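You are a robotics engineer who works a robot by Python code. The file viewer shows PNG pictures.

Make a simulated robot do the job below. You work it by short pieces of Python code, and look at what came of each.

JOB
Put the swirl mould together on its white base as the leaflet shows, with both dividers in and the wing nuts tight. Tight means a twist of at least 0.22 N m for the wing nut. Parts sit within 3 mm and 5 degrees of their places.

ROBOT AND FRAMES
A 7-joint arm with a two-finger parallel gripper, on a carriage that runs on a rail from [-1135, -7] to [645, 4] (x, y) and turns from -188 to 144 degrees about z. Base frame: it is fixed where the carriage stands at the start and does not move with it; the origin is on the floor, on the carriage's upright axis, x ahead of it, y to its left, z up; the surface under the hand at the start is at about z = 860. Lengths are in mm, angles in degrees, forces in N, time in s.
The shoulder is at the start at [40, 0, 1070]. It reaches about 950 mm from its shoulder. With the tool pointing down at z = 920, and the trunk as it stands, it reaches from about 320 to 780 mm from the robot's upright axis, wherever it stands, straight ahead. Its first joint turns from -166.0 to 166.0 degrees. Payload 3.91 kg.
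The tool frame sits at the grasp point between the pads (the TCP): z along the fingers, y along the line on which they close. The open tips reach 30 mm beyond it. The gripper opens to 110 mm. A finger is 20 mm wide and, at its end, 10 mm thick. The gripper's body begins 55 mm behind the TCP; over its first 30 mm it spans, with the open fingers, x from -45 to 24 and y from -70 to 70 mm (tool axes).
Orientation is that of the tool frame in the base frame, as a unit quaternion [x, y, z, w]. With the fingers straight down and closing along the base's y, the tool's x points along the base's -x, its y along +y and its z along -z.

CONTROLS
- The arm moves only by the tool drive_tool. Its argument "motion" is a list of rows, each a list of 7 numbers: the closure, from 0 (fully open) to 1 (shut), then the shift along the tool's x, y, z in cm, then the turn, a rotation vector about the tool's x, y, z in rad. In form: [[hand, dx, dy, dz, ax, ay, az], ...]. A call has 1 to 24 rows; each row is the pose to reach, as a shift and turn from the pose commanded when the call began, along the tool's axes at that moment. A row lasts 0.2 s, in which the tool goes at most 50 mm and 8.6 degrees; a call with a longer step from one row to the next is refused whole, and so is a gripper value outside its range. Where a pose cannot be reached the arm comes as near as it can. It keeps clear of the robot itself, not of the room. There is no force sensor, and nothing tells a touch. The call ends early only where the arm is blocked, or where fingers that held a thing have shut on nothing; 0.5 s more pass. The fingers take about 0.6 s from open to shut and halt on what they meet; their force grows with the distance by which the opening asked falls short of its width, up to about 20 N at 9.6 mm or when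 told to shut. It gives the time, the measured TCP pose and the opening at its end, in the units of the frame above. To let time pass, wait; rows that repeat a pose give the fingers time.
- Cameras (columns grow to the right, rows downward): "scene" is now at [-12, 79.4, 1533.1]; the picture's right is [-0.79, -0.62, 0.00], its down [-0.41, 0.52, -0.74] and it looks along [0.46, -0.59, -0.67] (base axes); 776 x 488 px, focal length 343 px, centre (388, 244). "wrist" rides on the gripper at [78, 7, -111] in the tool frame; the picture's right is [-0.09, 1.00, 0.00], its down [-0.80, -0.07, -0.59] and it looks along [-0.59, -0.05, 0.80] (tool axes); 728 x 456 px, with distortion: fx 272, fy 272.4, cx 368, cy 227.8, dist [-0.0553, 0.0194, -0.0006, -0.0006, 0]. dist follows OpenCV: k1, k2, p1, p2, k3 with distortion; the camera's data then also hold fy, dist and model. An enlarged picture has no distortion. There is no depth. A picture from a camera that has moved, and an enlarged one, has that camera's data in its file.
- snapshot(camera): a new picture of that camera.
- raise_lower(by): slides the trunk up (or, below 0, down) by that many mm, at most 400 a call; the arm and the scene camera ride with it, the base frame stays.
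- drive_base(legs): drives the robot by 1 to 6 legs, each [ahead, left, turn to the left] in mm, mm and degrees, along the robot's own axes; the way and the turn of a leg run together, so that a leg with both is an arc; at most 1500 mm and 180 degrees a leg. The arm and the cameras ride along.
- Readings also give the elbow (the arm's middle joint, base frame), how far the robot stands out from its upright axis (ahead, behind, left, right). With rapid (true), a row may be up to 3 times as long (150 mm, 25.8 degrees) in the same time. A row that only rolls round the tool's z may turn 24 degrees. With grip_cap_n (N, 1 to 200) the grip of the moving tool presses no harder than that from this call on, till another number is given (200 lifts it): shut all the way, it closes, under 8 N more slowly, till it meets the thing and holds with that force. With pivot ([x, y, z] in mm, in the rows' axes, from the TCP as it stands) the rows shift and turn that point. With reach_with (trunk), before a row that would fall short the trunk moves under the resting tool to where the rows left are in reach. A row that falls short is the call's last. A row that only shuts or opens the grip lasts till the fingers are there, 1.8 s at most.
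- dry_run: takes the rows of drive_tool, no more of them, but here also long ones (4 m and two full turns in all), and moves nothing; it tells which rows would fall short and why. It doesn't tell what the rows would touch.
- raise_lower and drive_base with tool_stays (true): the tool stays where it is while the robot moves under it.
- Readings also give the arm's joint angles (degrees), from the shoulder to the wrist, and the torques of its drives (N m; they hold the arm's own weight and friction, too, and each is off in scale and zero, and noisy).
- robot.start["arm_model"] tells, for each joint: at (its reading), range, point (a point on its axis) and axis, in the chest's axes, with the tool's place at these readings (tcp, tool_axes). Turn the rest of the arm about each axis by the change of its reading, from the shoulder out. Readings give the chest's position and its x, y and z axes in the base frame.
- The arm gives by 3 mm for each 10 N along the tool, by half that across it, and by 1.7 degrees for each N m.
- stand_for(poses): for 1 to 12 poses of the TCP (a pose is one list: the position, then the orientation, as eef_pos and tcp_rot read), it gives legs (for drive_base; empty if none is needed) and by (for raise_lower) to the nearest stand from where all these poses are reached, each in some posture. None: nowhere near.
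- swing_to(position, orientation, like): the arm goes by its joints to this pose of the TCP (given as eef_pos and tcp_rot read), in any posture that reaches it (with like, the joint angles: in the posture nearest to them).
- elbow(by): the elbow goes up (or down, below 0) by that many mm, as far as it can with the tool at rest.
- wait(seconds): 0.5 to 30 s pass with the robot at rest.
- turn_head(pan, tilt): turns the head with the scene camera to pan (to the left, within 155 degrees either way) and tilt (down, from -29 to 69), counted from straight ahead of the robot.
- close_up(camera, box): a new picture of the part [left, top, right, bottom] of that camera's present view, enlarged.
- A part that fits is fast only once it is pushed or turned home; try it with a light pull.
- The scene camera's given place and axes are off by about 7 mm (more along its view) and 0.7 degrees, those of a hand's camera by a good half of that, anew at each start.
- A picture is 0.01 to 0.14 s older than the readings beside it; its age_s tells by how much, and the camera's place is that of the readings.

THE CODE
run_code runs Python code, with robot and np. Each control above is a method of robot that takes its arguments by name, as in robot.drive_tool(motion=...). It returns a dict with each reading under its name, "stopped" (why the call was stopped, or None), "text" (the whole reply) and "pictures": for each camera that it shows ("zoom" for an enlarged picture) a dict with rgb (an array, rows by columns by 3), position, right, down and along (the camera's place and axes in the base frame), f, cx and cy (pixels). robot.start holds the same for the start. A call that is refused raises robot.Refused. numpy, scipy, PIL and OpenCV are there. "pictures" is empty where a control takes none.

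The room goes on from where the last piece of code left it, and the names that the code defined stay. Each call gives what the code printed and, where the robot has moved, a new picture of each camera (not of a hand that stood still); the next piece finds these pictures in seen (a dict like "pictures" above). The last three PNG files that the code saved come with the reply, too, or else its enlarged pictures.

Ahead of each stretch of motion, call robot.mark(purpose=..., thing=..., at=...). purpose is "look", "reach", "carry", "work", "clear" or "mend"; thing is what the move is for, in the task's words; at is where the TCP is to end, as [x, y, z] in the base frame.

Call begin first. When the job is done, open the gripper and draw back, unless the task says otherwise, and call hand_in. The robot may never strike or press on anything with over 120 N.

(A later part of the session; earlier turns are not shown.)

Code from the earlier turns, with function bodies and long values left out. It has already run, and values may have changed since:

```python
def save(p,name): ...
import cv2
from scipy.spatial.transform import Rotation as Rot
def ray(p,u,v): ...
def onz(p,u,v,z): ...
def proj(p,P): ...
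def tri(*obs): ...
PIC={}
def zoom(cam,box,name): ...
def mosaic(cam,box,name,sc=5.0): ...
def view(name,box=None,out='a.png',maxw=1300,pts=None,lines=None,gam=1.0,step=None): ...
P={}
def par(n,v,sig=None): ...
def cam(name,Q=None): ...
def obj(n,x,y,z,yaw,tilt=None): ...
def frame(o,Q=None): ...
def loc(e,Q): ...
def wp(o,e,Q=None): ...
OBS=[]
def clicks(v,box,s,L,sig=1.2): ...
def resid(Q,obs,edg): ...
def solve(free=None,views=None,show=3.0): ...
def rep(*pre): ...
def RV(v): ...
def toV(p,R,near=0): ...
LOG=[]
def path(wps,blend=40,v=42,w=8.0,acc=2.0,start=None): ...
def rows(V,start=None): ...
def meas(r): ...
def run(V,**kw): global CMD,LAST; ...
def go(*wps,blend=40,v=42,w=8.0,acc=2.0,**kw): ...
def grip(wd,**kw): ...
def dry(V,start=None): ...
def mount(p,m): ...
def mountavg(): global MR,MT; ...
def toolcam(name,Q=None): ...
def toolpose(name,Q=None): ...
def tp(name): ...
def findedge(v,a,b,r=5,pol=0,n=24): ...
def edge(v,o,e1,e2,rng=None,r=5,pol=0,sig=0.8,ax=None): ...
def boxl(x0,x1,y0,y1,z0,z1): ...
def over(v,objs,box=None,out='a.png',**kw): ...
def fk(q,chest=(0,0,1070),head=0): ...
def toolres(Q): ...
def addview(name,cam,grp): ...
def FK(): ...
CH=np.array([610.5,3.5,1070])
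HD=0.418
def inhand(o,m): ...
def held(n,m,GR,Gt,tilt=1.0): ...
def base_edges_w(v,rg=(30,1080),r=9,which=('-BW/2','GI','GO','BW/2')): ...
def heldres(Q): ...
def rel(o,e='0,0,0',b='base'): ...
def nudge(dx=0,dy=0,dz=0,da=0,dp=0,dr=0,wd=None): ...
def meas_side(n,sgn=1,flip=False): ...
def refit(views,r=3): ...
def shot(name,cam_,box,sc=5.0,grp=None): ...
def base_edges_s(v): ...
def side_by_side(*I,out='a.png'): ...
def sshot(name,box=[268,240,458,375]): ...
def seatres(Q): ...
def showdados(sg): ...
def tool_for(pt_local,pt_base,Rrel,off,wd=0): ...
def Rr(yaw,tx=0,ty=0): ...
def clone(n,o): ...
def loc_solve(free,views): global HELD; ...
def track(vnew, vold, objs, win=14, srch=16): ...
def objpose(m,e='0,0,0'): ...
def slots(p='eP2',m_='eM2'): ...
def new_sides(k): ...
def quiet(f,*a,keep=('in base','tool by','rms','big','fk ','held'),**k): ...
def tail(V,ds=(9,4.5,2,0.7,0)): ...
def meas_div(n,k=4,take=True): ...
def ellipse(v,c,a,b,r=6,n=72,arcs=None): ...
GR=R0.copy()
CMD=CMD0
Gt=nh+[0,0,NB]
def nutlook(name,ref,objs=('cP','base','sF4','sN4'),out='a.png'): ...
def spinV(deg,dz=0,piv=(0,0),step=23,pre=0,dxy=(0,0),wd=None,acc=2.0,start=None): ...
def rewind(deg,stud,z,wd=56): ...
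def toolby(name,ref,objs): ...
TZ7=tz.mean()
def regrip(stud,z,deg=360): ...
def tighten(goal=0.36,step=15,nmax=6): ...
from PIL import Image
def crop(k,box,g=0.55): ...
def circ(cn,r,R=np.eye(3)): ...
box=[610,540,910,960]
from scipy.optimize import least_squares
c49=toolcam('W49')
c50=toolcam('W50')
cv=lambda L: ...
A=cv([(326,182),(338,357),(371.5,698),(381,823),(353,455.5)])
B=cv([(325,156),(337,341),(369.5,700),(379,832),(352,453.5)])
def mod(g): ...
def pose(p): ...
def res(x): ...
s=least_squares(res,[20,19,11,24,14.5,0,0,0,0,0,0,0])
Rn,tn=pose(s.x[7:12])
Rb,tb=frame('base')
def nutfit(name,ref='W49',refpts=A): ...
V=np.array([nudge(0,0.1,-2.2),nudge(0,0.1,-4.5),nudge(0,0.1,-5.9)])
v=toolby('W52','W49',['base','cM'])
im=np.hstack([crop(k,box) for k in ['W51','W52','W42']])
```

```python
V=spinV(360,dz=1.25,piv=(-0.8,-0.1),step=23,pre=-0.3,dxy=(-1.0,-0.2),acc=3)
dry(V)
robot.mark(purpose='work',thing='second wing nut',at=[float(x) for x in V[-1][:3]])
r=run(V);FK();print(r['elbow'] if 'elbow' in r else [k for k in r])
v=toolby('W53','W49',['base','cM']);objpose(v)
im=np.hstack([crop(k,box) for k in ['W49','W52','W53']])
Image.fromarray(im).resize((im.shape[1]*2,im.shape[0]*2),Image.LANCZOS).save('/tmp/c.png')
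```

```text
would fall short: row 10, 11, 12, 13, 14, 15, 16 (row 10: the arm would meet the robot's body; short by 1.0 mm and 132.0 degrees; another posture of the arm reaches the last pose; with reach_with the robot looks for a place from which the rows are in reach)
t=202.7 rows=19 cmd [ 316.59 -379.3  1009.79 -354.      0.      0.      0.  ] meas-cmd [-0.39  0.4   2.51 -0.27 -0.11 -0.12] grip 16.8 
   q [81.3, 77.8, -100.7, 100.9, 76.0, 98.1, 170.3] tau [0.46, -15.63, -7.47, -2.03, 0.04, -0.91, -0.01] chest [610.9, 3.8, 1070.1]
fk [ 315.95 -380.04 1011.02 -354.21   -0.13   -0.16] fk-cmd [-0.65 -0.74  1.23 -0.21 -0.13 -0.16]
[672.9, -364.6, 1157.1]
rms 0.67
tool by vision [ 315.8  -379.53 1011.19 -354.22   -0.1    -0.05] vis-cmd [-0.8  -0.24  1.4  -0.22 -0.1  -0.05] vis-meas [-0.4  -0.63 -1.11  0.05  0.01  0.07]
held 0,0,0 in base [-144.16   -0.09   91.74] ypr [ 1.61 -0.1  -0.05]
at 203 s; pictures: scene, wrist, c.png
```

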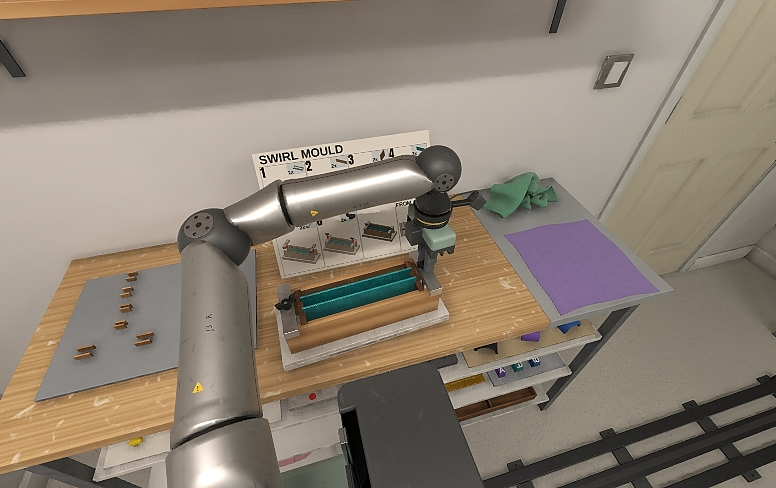

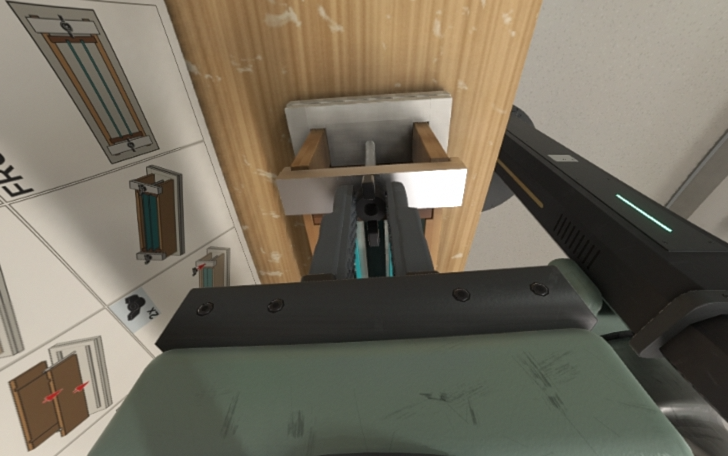

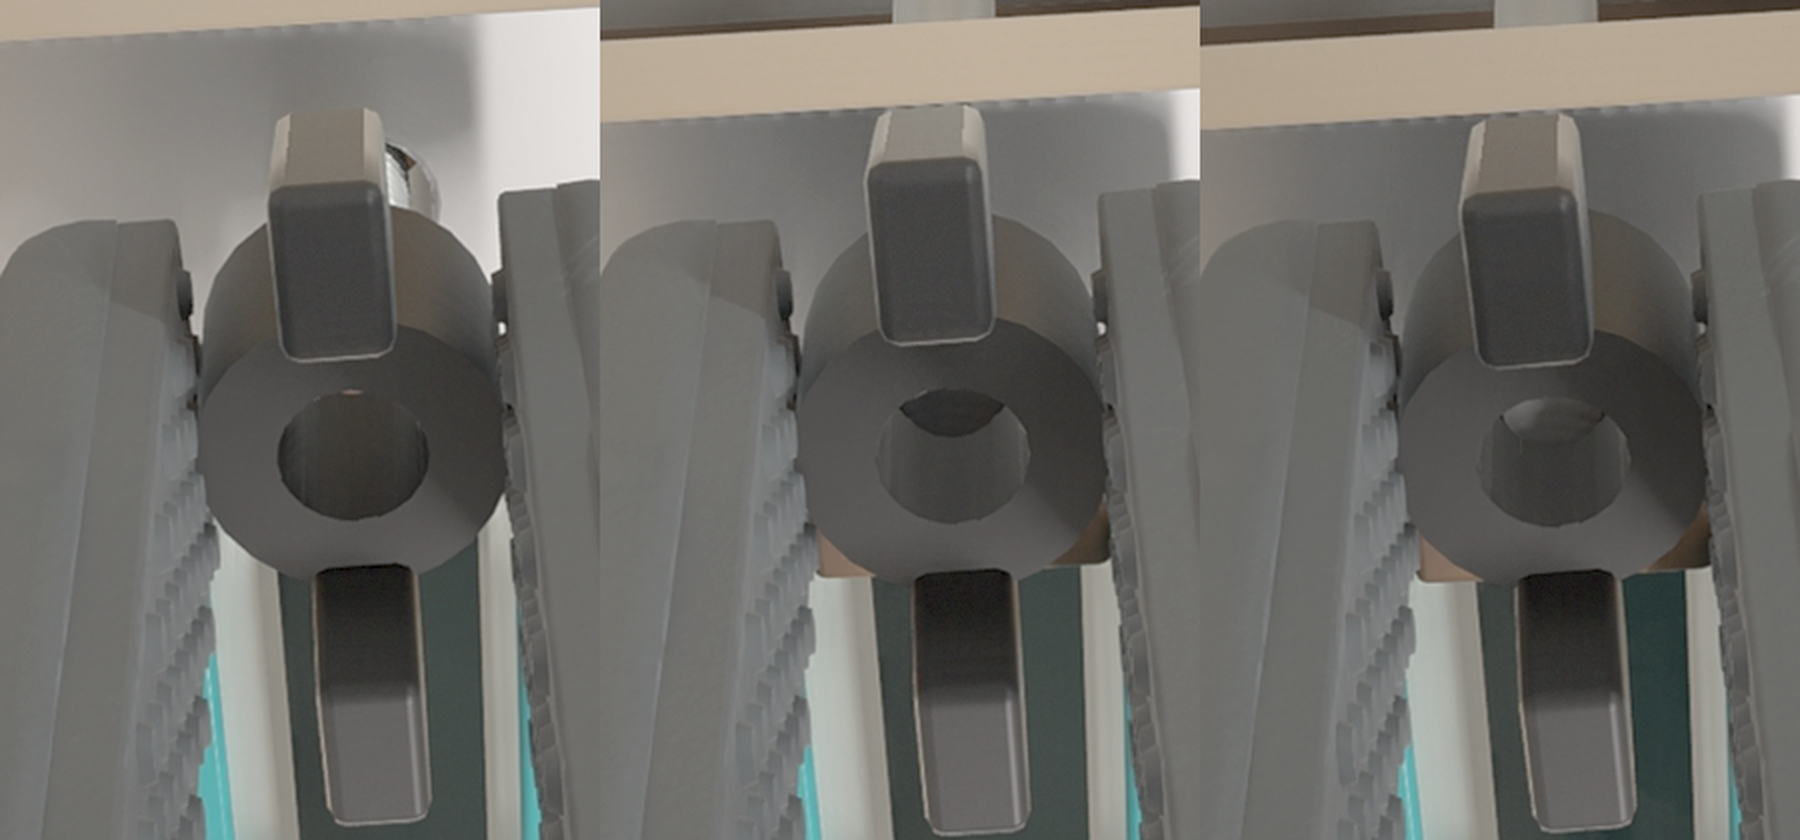

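```python
ST2=[317.1,-379.25]
robot.mark(purpose='work',thing='second wing nut',at=[ST2[0],ST2[1],1007.0])
r=regrip(ST2,1008.5);FK()
v=toolby('W54','W49',['base','cM'])
r=run(spinV(360,dz=1.25,step=23,pre=0.3,acc=3));FK()
v=toolby('W55','W49',['base','cM'])
im=np.hstack([crop(k,box) for k in ['W53','W54','W55']])
Image.fromarray(im).resize((im.shape[1]*2,im.shape[0]*2),Image.LANCZOS).save('/tmp/c.png')
```

```text
t=207.8 rows=20 cmd [ 317.1  -379.25 1008.5     6.      0.      0.      0.  ] meas-cmd [ 0.4  -0.45 -0.4   0.18  0.    0.  ] grip 17.1 
   q [94.3, 34.4, -50.5, 101.2, 30.5, 59.1, -161.9] tau [-0.56, -15.0, -3.46, -7.33, -0.13, -0.14, -0.08] chest [610.6, 3.7, 1069.9]
fk [ 316.21 -379.57 1008.28    6.17    0.05   -0.  ] fk-cmd [-0.89 -0.32 -0.22  0.17  0.05 -0.  ]
rms 0.75
tool by vision [ 316.14 -379.61 1008.29    6.18    0.03    0.14] vis-cmd [-0.96 -0.36 -0.21  0.17  0.03  0.14] vis-meas [-1.36  0.09  0.19 -0.01  0.03  0.14]
t=212.1 rows=19 cmd [ 317.1  -379.25 1006.95 -354.      0.      0.      0.  ] meas-cmd [-1.   -0.05  0.85 -0.16 -0.1  -0.23] grip 17.0 
   q [81.1, 77.8, -100.3, 101.3, 76.0, 97.4, 170.1] tau [-0.78, -18.38, -9.19, -4.1, 0.61, -0.38, -0.01] chest [610.7, 3.9, 1069.7]
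fk [ 315.92 -379.22 1007.78 -354.11    0.09   -0.08] fk-cmd [-1.18  0.03  0.83 -0.11  0.09 -0.08]
rms 0.63
tool by vision [ 316.15 -379.46 1007.32 -354.07    0.09   -0.1 ] vis-cmd [-0.95 -0.21  0.37 -0.07  0.09 -0.1 ] vis-meas [ 0.05 -0.16 -0.48  0.09  0.2   0.14]
at 212 s; pictures: scene, wrist, c.png
```

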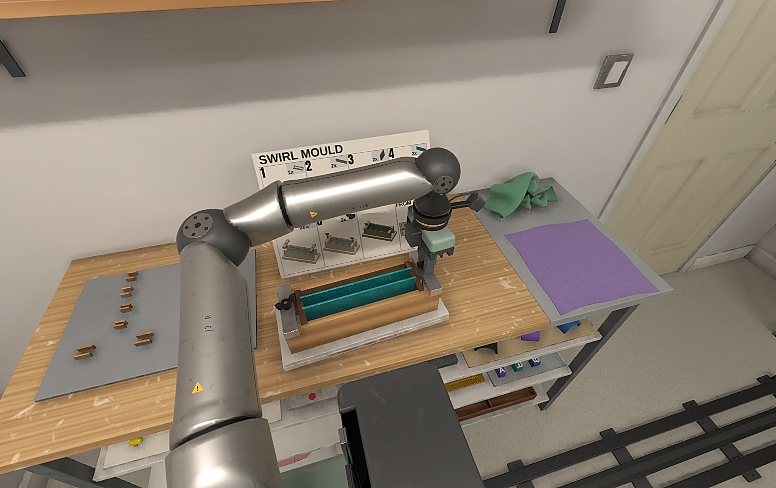

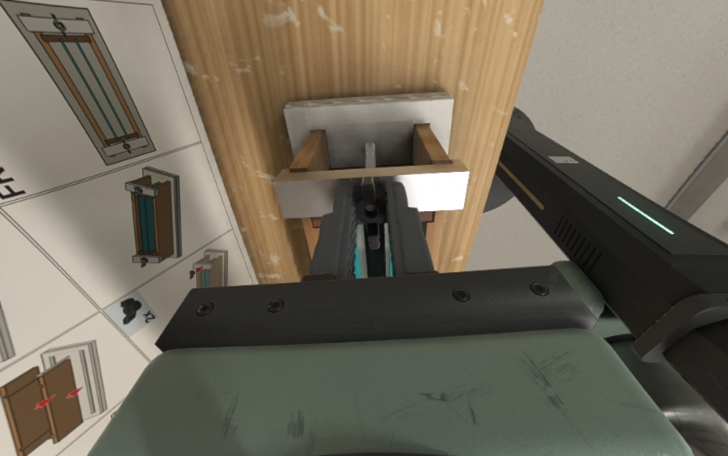

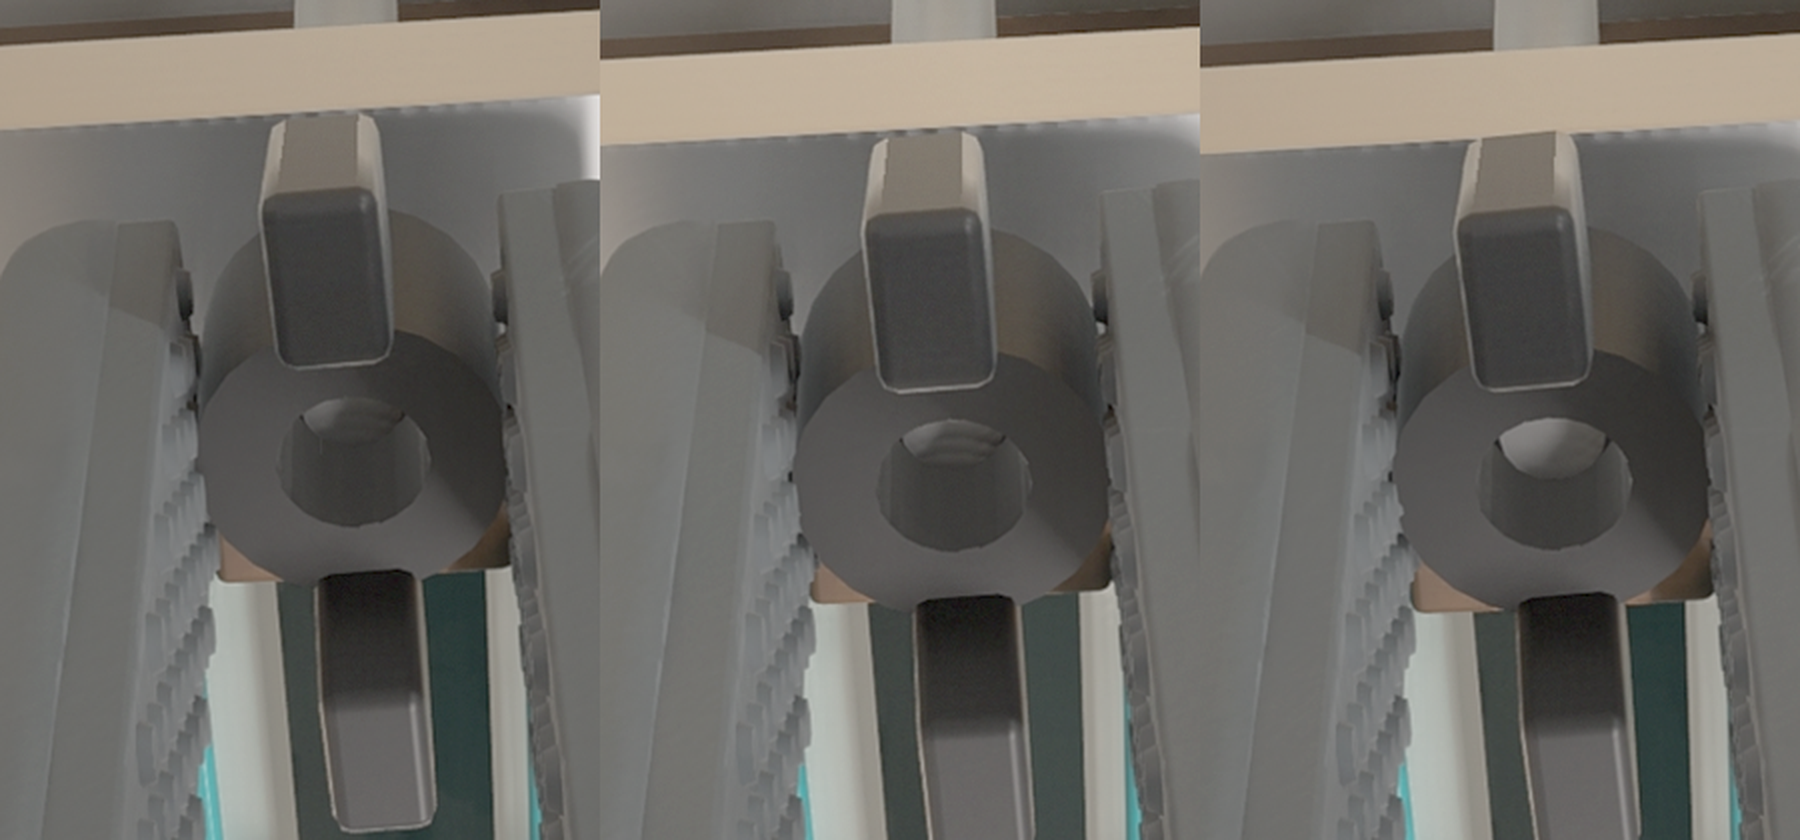

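```python
ST2=[317.2,-379.25]
robot.mark(purpose='work',thing='second wing nut',at=[ST2[0],ST2[1],1007.0])
r=regrip(ST2,1008.2)
r=run(spinV(360,dz=1.25,step=23,pre=0.3,acc=3));FK()
v=toolby('W56','W49',['base','cM'])
assert r['joint torques'][6]-TZ7<0.16
r=regrip(ST2,1007.8,180)
r=run(spinV(180,dz=0.62,step=23,pre=0.3,acc=3));FK()
v=toolby('W57','W49',['base','cM'])
im=np.hstack([crop(k,box) for k in ['W56','W57','W46']])
Image.fromarray(im).resize((im.shape[1]*2,im.shape[0]*2),Image.LANCZOS).save('/tmp/c.png')
```

```text
t=217.2 rows=20 cmd [ 317.2  -379.25 1008.2     6.      0.      0.      0.  ] meas-cmd [ 0.6  -0.05  0.   -0.04 -0.13  0.22] grip 16.6 
   q [94.6, 34.2, -49.9, 101.1, 30.0, 59.2, -161.3] tau [-1.56, -15.49, -2.3, -8.38, 0.51, -0.39, -0.11] chest [610.6, 3.9, 1069.8]
t=221.4 rows=19 cmd [ 317.2  -379.25 1006.65 -354.      0.      0.      0.  ] meas-cmd [ 0.7   0.05 -0.45 -0.04  0.01 -0.23] grip 17.1 
   q [81.0, 78.0, -100.4, 101.4, 76.2, 97.6, 170.0] tau [0.18, -17.61, -9.51, -2.91, 0.28, -0.9, 0.01] chest [609.9, 3.3, 1069.6]
fk [ 317.01 -379.67 1007.17 -354.      0.01   -0.14] fk-cmd [-0.19 -0.42  0.52 -0.    0.01 -0.14]
rms 0.75
tool by vision [ 316.84 -379.3  1006.89 -354.1     0.07   -0.17] vis-cmd [-0.36 -0.05  0.24 -0.11  0.07 -0.17] vis-meas [-1.06 -0.1   0.69 -0.06  0.05  0.06]
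t=225.1 rows=13 cmd [ 317.2  -379.25 1007.8  -174.      0.      0.      0.  ] meas-cmd [ 0.2  -0.15 -0.1   0.3   0.    0.  ] grip 17.1 
   q [80.3, 58.8, -83.8, 101.3, 60.1, 78.9, -2.6] tau [-0.66, -16.15, -7.72, -4.92, -0.06, -0.12, -0.09] chest [611.4, 3.4, 1069.8]
t=227.6 rows=11 cmd [ 317.2  -379.25 1006.88 -354.      0.      0.      0.  ] meas-cmd [-0.1   0.45  0.72 -0.04  0.24 -0.22] grip 17.1 
   q [81.0, 78.0, -100.6, 101.6, 76.3, 97.6, 169.9] tau [-0.04, -16.73, -8.6, -1.84, -0.53, -0.03, -0.01] chest [611.4, 4.6, 1068.9]
fk [ 316.58 -378.69 1008.23 -354.12    0.18   -0.28] fk-cmd [-0.62  0.56  1.35 -0.12  0.18 -0.28]
rms 0.74
tool by vision [ 316.62 -379.27 1007.28 -354.07    0.21   -0.24] vis-cmd [-0.58 -0.02  0.4  -0.07  0.21 -0.24] vis-meas [-0.48 -0.47 -0.32 -0.03 -0.04 -0.02]
at 228 s; pictures: scene, wrist, c.png
```

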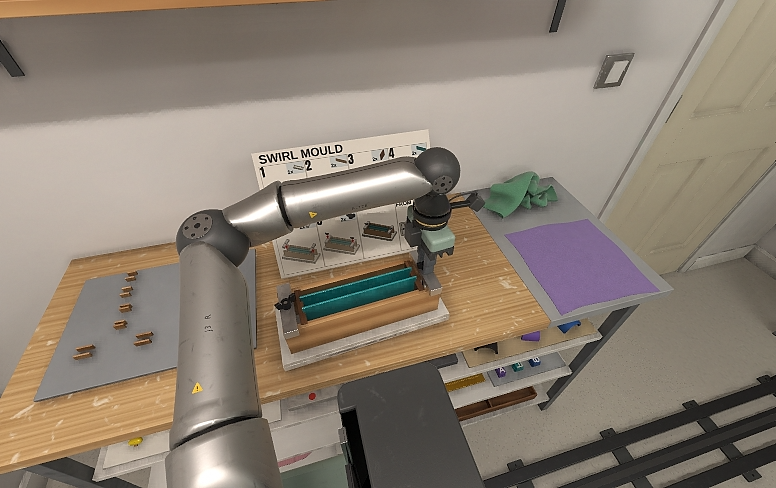

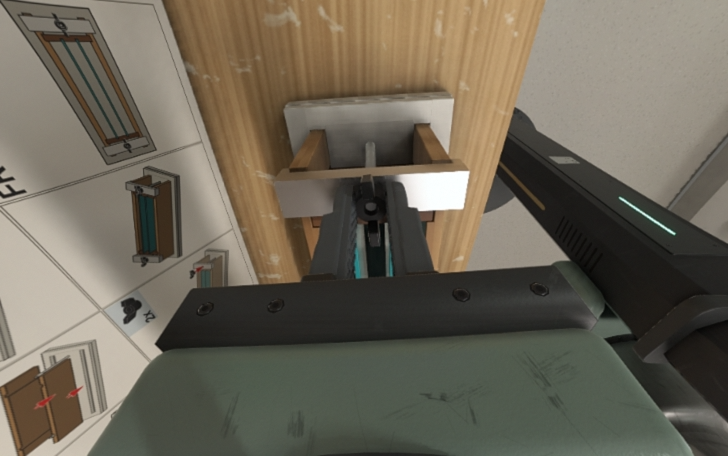

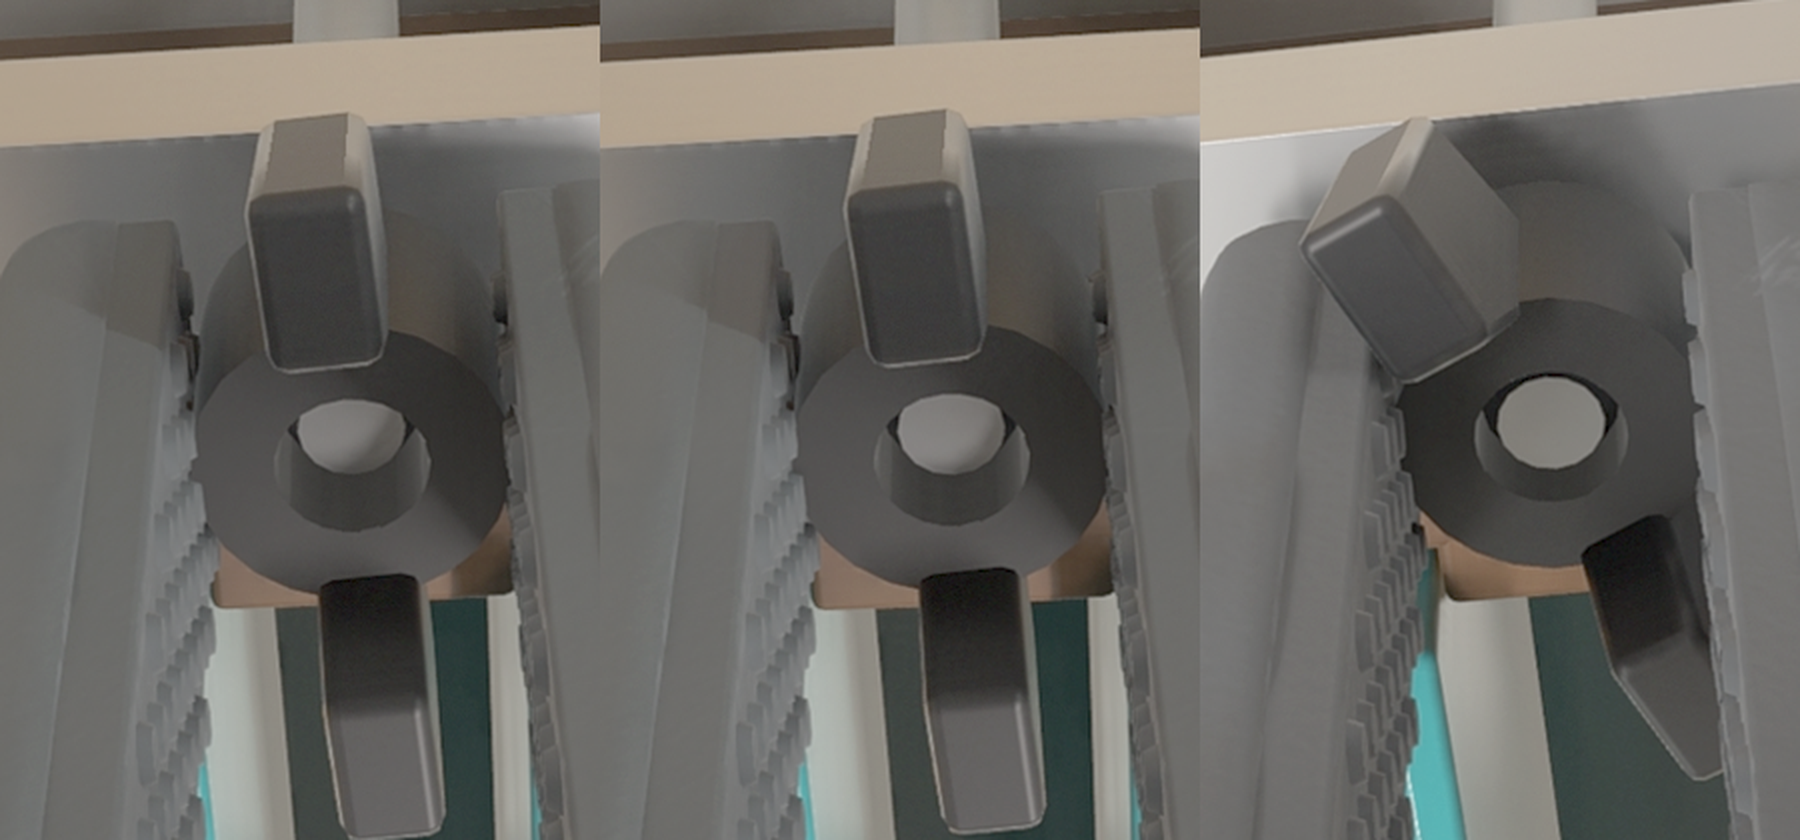

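```python
from scipy.ndimage import gaussian_filter1d
def gap(k,y1,y2,xc=786):
    g=np.log(cv2.cvtColor(PIC[k]['rgb'],cv2.COLOR_RGB2GRAY).astype(float)[:,xc-5:xc+6].mean(1)+200)
    d=np.abs(gaussian_filter1d(g,0.7,order=1));out=[]
    for y in (y1,y2):
        y=int(round(540+y/2));i=y-2+np.argmax(d[y-2:y+2]);a,b,c=d[i-1:i+2];out.append(i+0.5*(a-c)/(a-2*b+c))
    return out[1]-out[0]
D=[('W54',467,551,358),('W55',478,550,717),('W56',473,531,1075),('W57',473,525,1254)]
G=[gap(k,a,b) for k,a,b,_ in D];print(G)
pf=np.polyfit([d[3] for d in D],G,1);g46=gap('W46',468,501);g42=gap('W42',431,514)
print(pf*[360,1],g46,g42,'tight at',(g46-pf[1])/pf[0],'W42 equiv',(g42-pf[1])/pf[0])
```

```text
[np.float64(1076.8577402469664), np.float64(35.89793561608178), np.float64(29.324518021946915), np.float64(26.051589734635513)]
[-394.24 1223.97] 16.737377189416748 45.955048359811826 tight at 1102.3859526004928 W42 equiv 1075.7058569701544
at 228 s; pictures: none, as the robot has not moved
```

```python
robot.mark(purpose='work',thing='second wing nut',at=[ST2[0],ST2[1],1006.3])
r=regrip(ST2,1007.8)
r=run(spinV(360,dz=1.25,step=23,pre=0.3,acc=3));FK()
v=toolby('W58','W49',['base','cM'])
im=np.hstack([crop(k,box) for k in ['W58','W45','W46']])
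Image.fromarray(im).resize((im.shape[1]*2,im.shape[0]*2),Image.LANCZOS).save('/tmp/c.png')
```

```text
t=232.8 rows=20 cmd [ 317.2  -379.25 1007.8     6.      0.      0.      0.  ] meas-cmd [-0.5  -0.55  0.7  -0.04 -0.01  0.11] grip 17.1 
   q [94.6, 34.3, -49.9, 101.2, 30.1, 59.0, -161.4] tau [-0.68, -15.5, -3.5, -7.27, -0.13, -0.21, -0.08] chest [610.6, 4.0, 1070.6]
t=237.0 rows=19 cmd [ 317.2  -379.25 1006.25 -354.      0.      0.      0.  ] meas-cmd [-0.3   0.05  0.75 -0.04  0.01 -0.23] grip 17.1 
   q [81.0, 77.7, -100.0, 101.5, 76.0, 97.2, 170.0] tau [-0.05, -17.22, -9.33, -2.68, 0.06, -0.73, -0.03] chest [610.9, 4.0, 1070.5]
fk [ 316.72 -379.05 1006.05 -354.04   -0.06   -0.17] fk-cmd [-0.48  0.2  -0.2  -0.04 -0.06 -0.17]
rms 1.1
  big ('W58', 'base', '-SX,0,0')  [ 0.1 -4.2]
tool by vision [ 316.61 -379.26 1006.66 -354.08    0.03   -0.25] vis-cmd [-0.59 -0.01  0.41 -0.09  0.03 -0.25] vis-meas [-0.29 -0.06 -0.34 -0.04  0.02 -0.02]
at 237 s; pictures: scene, wrist, c.png
```

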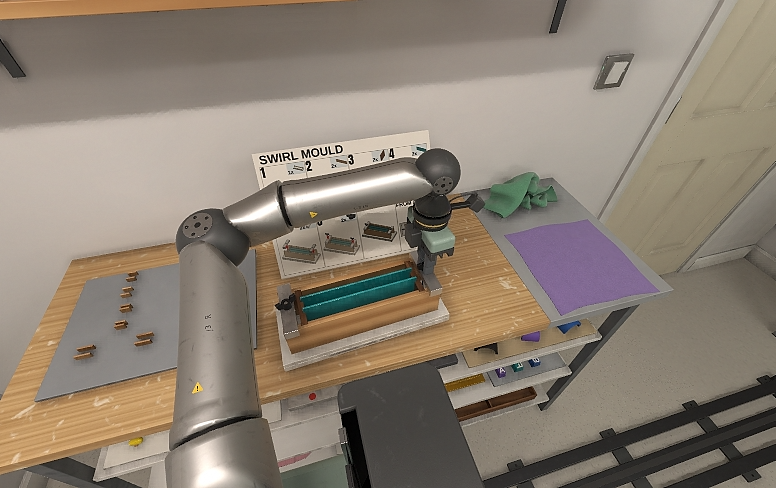

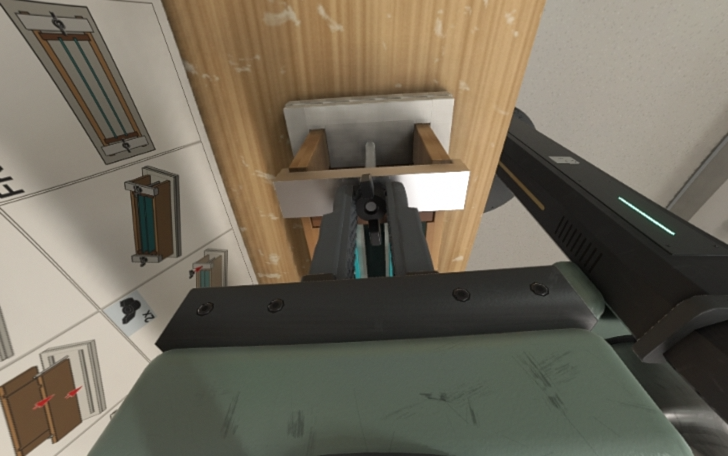

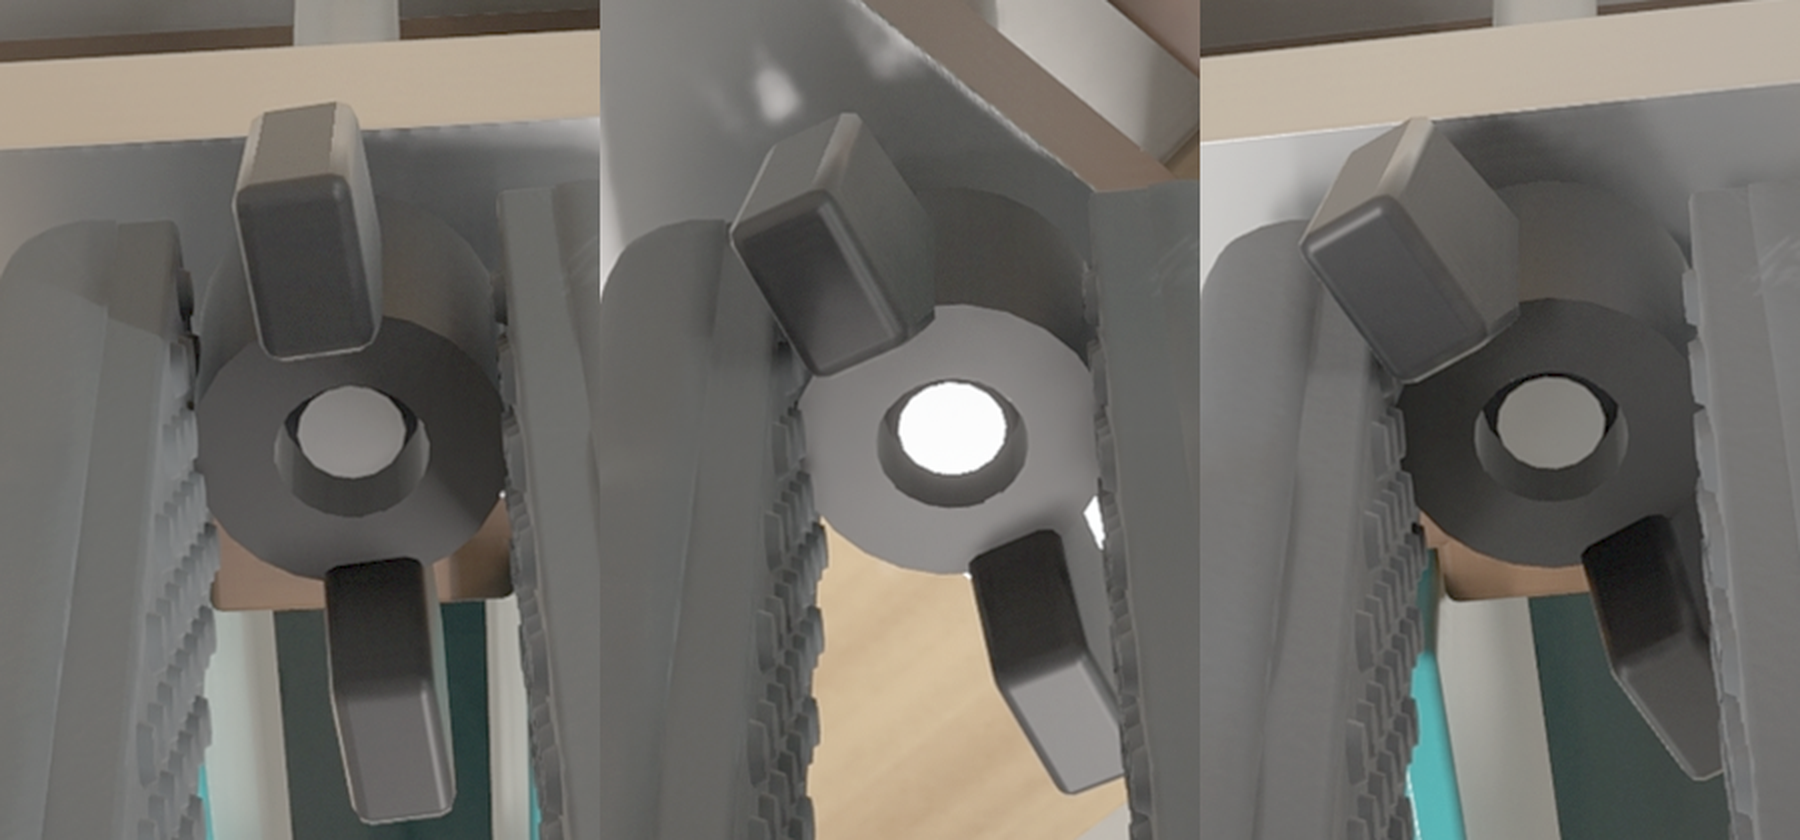

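```python
g58=gap('W58',477,516);g45=gap('W45',474,507);rem=(g58-g46)/6.65*360;print(g58,g45,g46,rem)
robot.mark(purpose='work',thing='second wing nut',at=[ST2[0],ST2[1],1006.5])
r=regrip(ST2,1007.2)
r=run(spinV(165,dz=0.5,step=23,pre=0.2,acc=3));FK()
print('twist',r['joint torques'][6]-TZ7)
if r['joint torques'][6]-TZ7<0.36: out=tighten(goal=0.36,step=18,nmax=5)
shot('W59','wrist',[220,60,520,290],5)
view('W59',None,'a.png',gam=0.6)
```

```text
20.024081320990604 16.695797365654244 16.737377189416748 177.92684020550197
t=242.1 rows=20 cmd [ 317.2  -379.25 1007.2     6.      0.      0.      0.  ] meas-cmd [-1.2   1.05  0.4   0.18 -0.11 -0.01] grip 17.1 
   q [95.2, 33.9, -49.1, 101.3, 29.7, 58.7, -161.2] tau [-0.98, -15.27, -2.88, -7.72, 0.1, -0.21, -0.14] chest [609.9, 4.3, 1070.8]
t=244.6 rows=11 cmd [ 317.2  -379.25 1006.5  -159.      0.      0.      0.  ] meas-cmd [-0.1  -1.25  0.8   0.2  -0.15  0.2 ] grip 16.2 
   q [81.0, 55.2, -80.2, 101.4, 57.0, 75.4, -15.8] tau [-0.45, -15.29, -6.28, -5.28, 0.26, -0.08, 0.06] chest [609.9, 4.4, 1071.2]
fk [ 315.76 -379.91 1006.72 -158.85   -0.21    0.26] fk-cmd [-1.44 -0.66  0.22  0.15 -0.21  0.26]
twist 0.14444444444444443
yaw -177 twist 0.19 grip 16.1 yaw lag 0.41 pos [-1.6 -0.4 -0.1] [-1.63, -16.02, -5.43, -4.75, 0.36, 0.74, 0.11]
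yaw -195 twist 0.35 grip 16.2 yaw lag 0.42 pos [-0.6 -1.  -0.5] [-1.91, -14.73, -5.77, -3.67, 0.29, 0.45, 0.27]
yaw -213 twist 0.48 grip 16.5 yaw lag 1.03 pos [-0.9 -0.3  1.6] [-0.17, -15.23, -7.44, -3.0, -0.3, 0.15, 0.4]
a.png box [0, 0, 1561, 1179] scale 0.8328
at 248 s; pictures: scene, wrist, a.png
```

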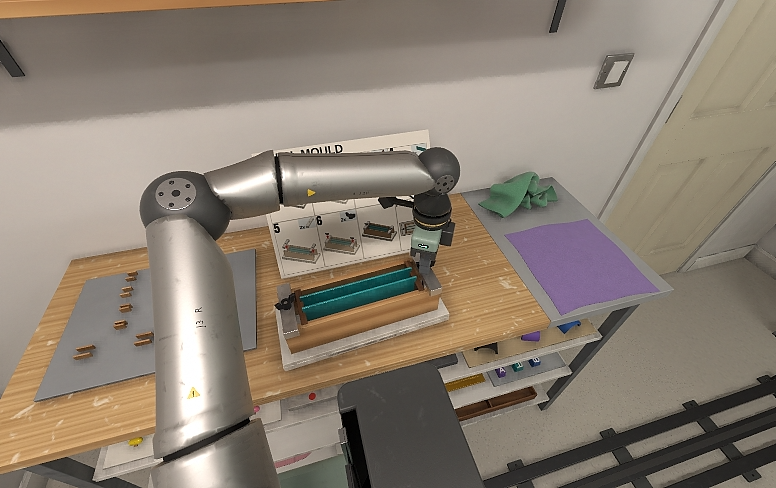

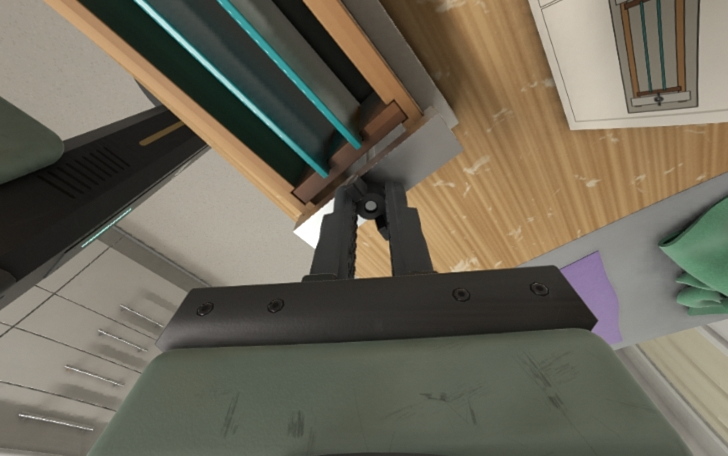

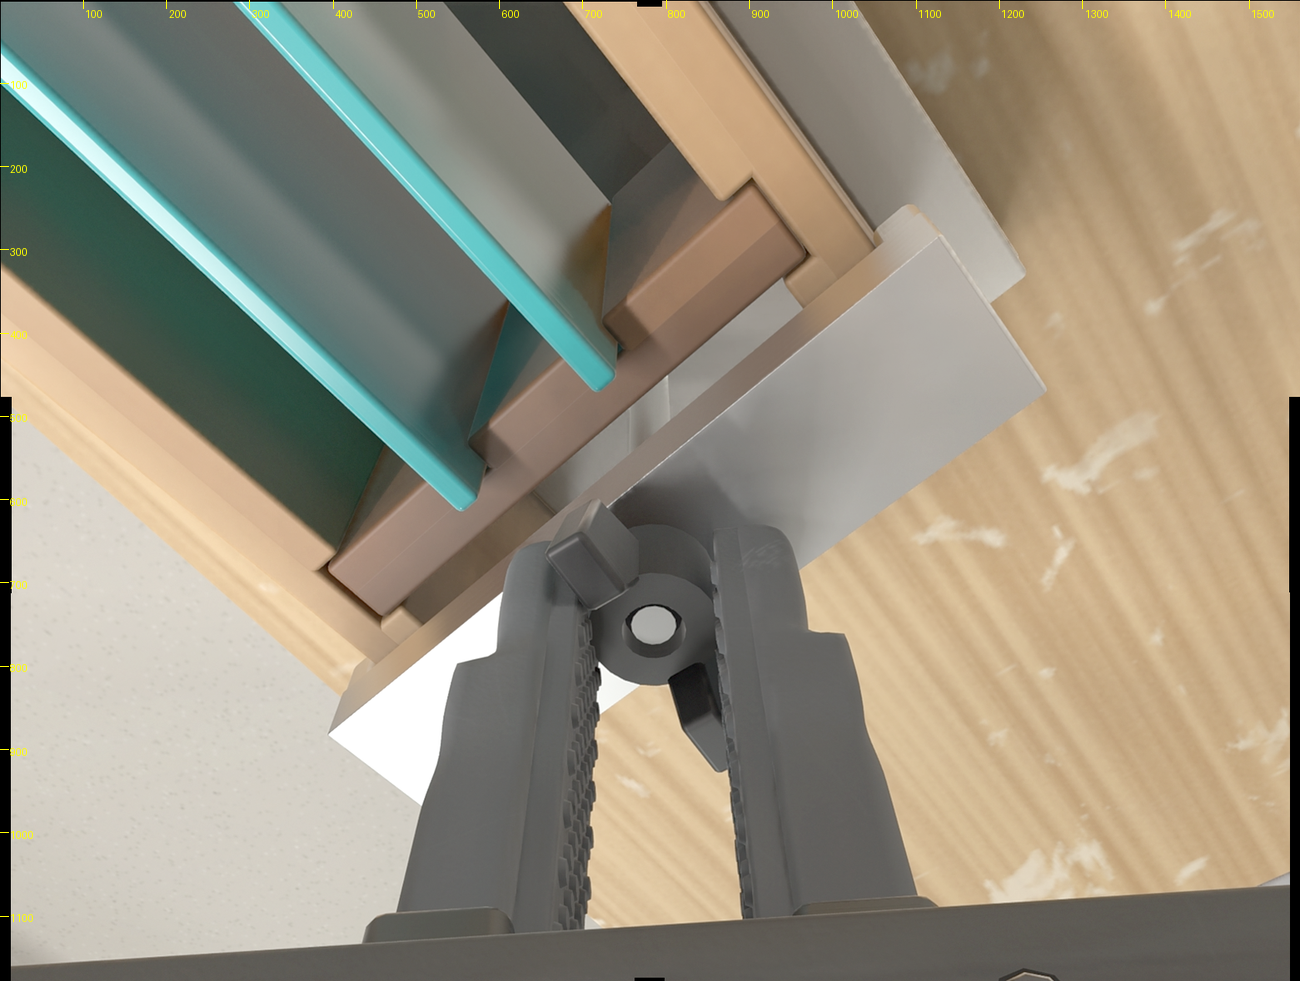

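```python
q=CMD.copy();q[6]=44
a=q.copy();a[2]=1075
b=q.copy();b[:3]=[340,-335,1150]
V=np.vstack([q,path([a,b],blend=35,start=q)])
robot.mark(purpose='clear',thing='second wing nut',at=[float(x) for x in b[:3]])
r=run(V)
sshot('S60',[250,235,462,378])
view('S60',None,'a.png',maxw=1800,gam=0.85)
print([k[:-2] for k in P if k.endswith('.x')])
for i in (76,77,78,79): 
    l=LOG[i];f=fk(l[2],CH,HD);print(i,round((f[3]-l[0][3]+180)%360-180,2),round(l[3][6]-TZ7,2))
```

```text
t=249.5 rows=7 cmd [ 340. -335. 1150. -213.    0.    0.   44.] meas-cmd [-2.1   2.5   2.8   0.   -0.22  0.07] grip 43.3 
   q [74.8, 52.6, -101.9, 98.2, 51.2, 94.1, 34.9] tau [-0.2, -13.3, -6.44, -6.13, -0.05, -0.07, -0.07] chest [611.5, 4.0, 1069.9]
a.png box [0, 0, 1277, 860] scale 1.1628
['sA', 'sB', 'dA', 'dB', 'e1', 'e2', 'base', 'c1', 'c2', 'n1', 'n2', 'mat', 's4', 's5', 'sB2', 's9', 'sF', 'e13', 'sN', 'e16', 'sF2', 'sN2', 'eP', 'sN3', 'sF3', 'eP2', 'eM2', 'd20', 'sF4', 'sN4', 'd21', 'd22', 'd25', 'd26', 'c30', 'c33', 'cP', 'cM', 'n37', 'n40']
76 -0.08 0.04
77 0.73 0.3
78 0.58 0.39
79 -0.03 0.02
at 250 s; pictures: scene, wrist, a.png
```

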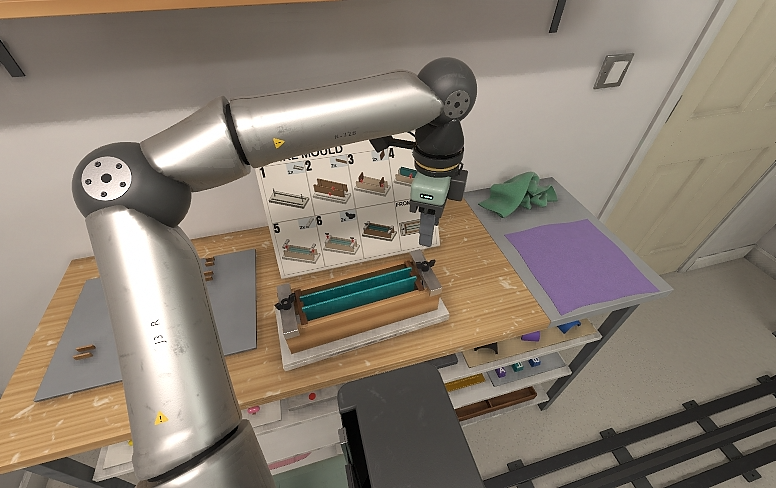

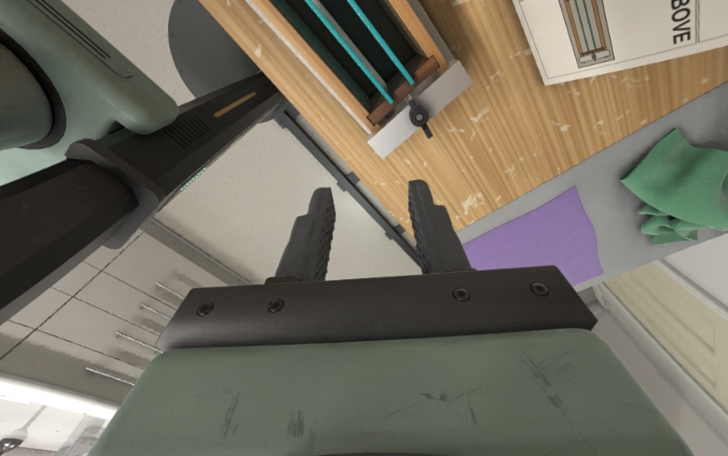

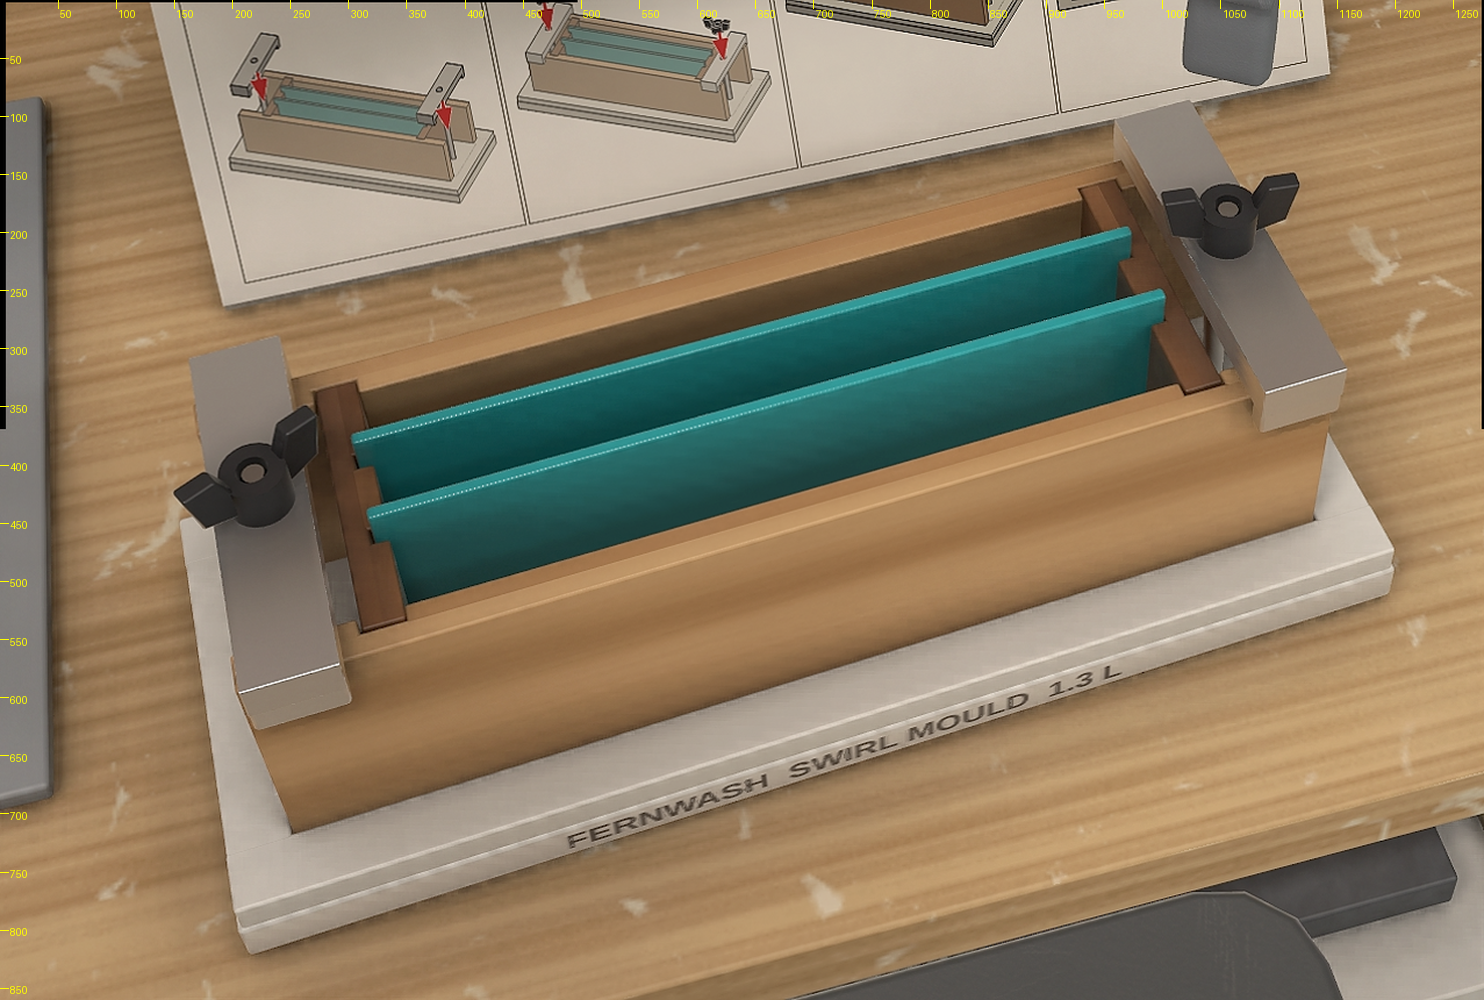

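```python
shot('W60','wrist',[300,0,500,170],5)
view('W60',None,'a.png',gam=0.85)
p=mosaic('scene',[352,205,402,255],'L60',6);view('L60',None,'b.png',gam=0.85)
OBS[:]=[o for o in OBS if o[0]!='S60']
clicks('S60',(0,0),1.1628,{'base':{'BL/2,BW/2,0':(236,913),'-BL/2,BW/2,0':(1394,547),'BL/2,-BW/2,0':(180,519)}},1.0)
for o in ('cP','cM'):
    for e in ('-CL/2,CW/2,0','CL/2,CW/2,0','-CL/2,-CW/2,0','CL/2,-CW/2,0'):
        q=proj(cam('S60'),wp(o,e))[0]*1.1628
        C=np.array([(189,358),(279,336),(238,693),(340,663),(1115,120),(1194,101),(1263,393),(1347,369)])
        k=np.argmin(np.linalg.norm(C-q,axis=1));clicks('S60',(0,0),1.1628,{o:{e:tuple(C[k])}},1.0)
loc_solve(['gS60','base','cP','cM'],['S60'])
print({k:round(P[k],2) for k in P if k.startswith('base.')});rel('cP');rel('cM')
```

```text
a.png box [0, 0, 1061, 889] scale 1.1249
b.png box [0, 0, 774, 486] scale 1.6796
rms 0.77
{'base.x': 460.41, 'base.y': -368.95, 'base.a': 4.48}
cP in base [145.09   0.35  86.99] ypr [89.7  -0.01 -0.  ]
cM in base [-144.03    1.05   86.99] ypr [89.38 -0.02  0.  ]
at 250 s; pictures: a.png, b.png
```

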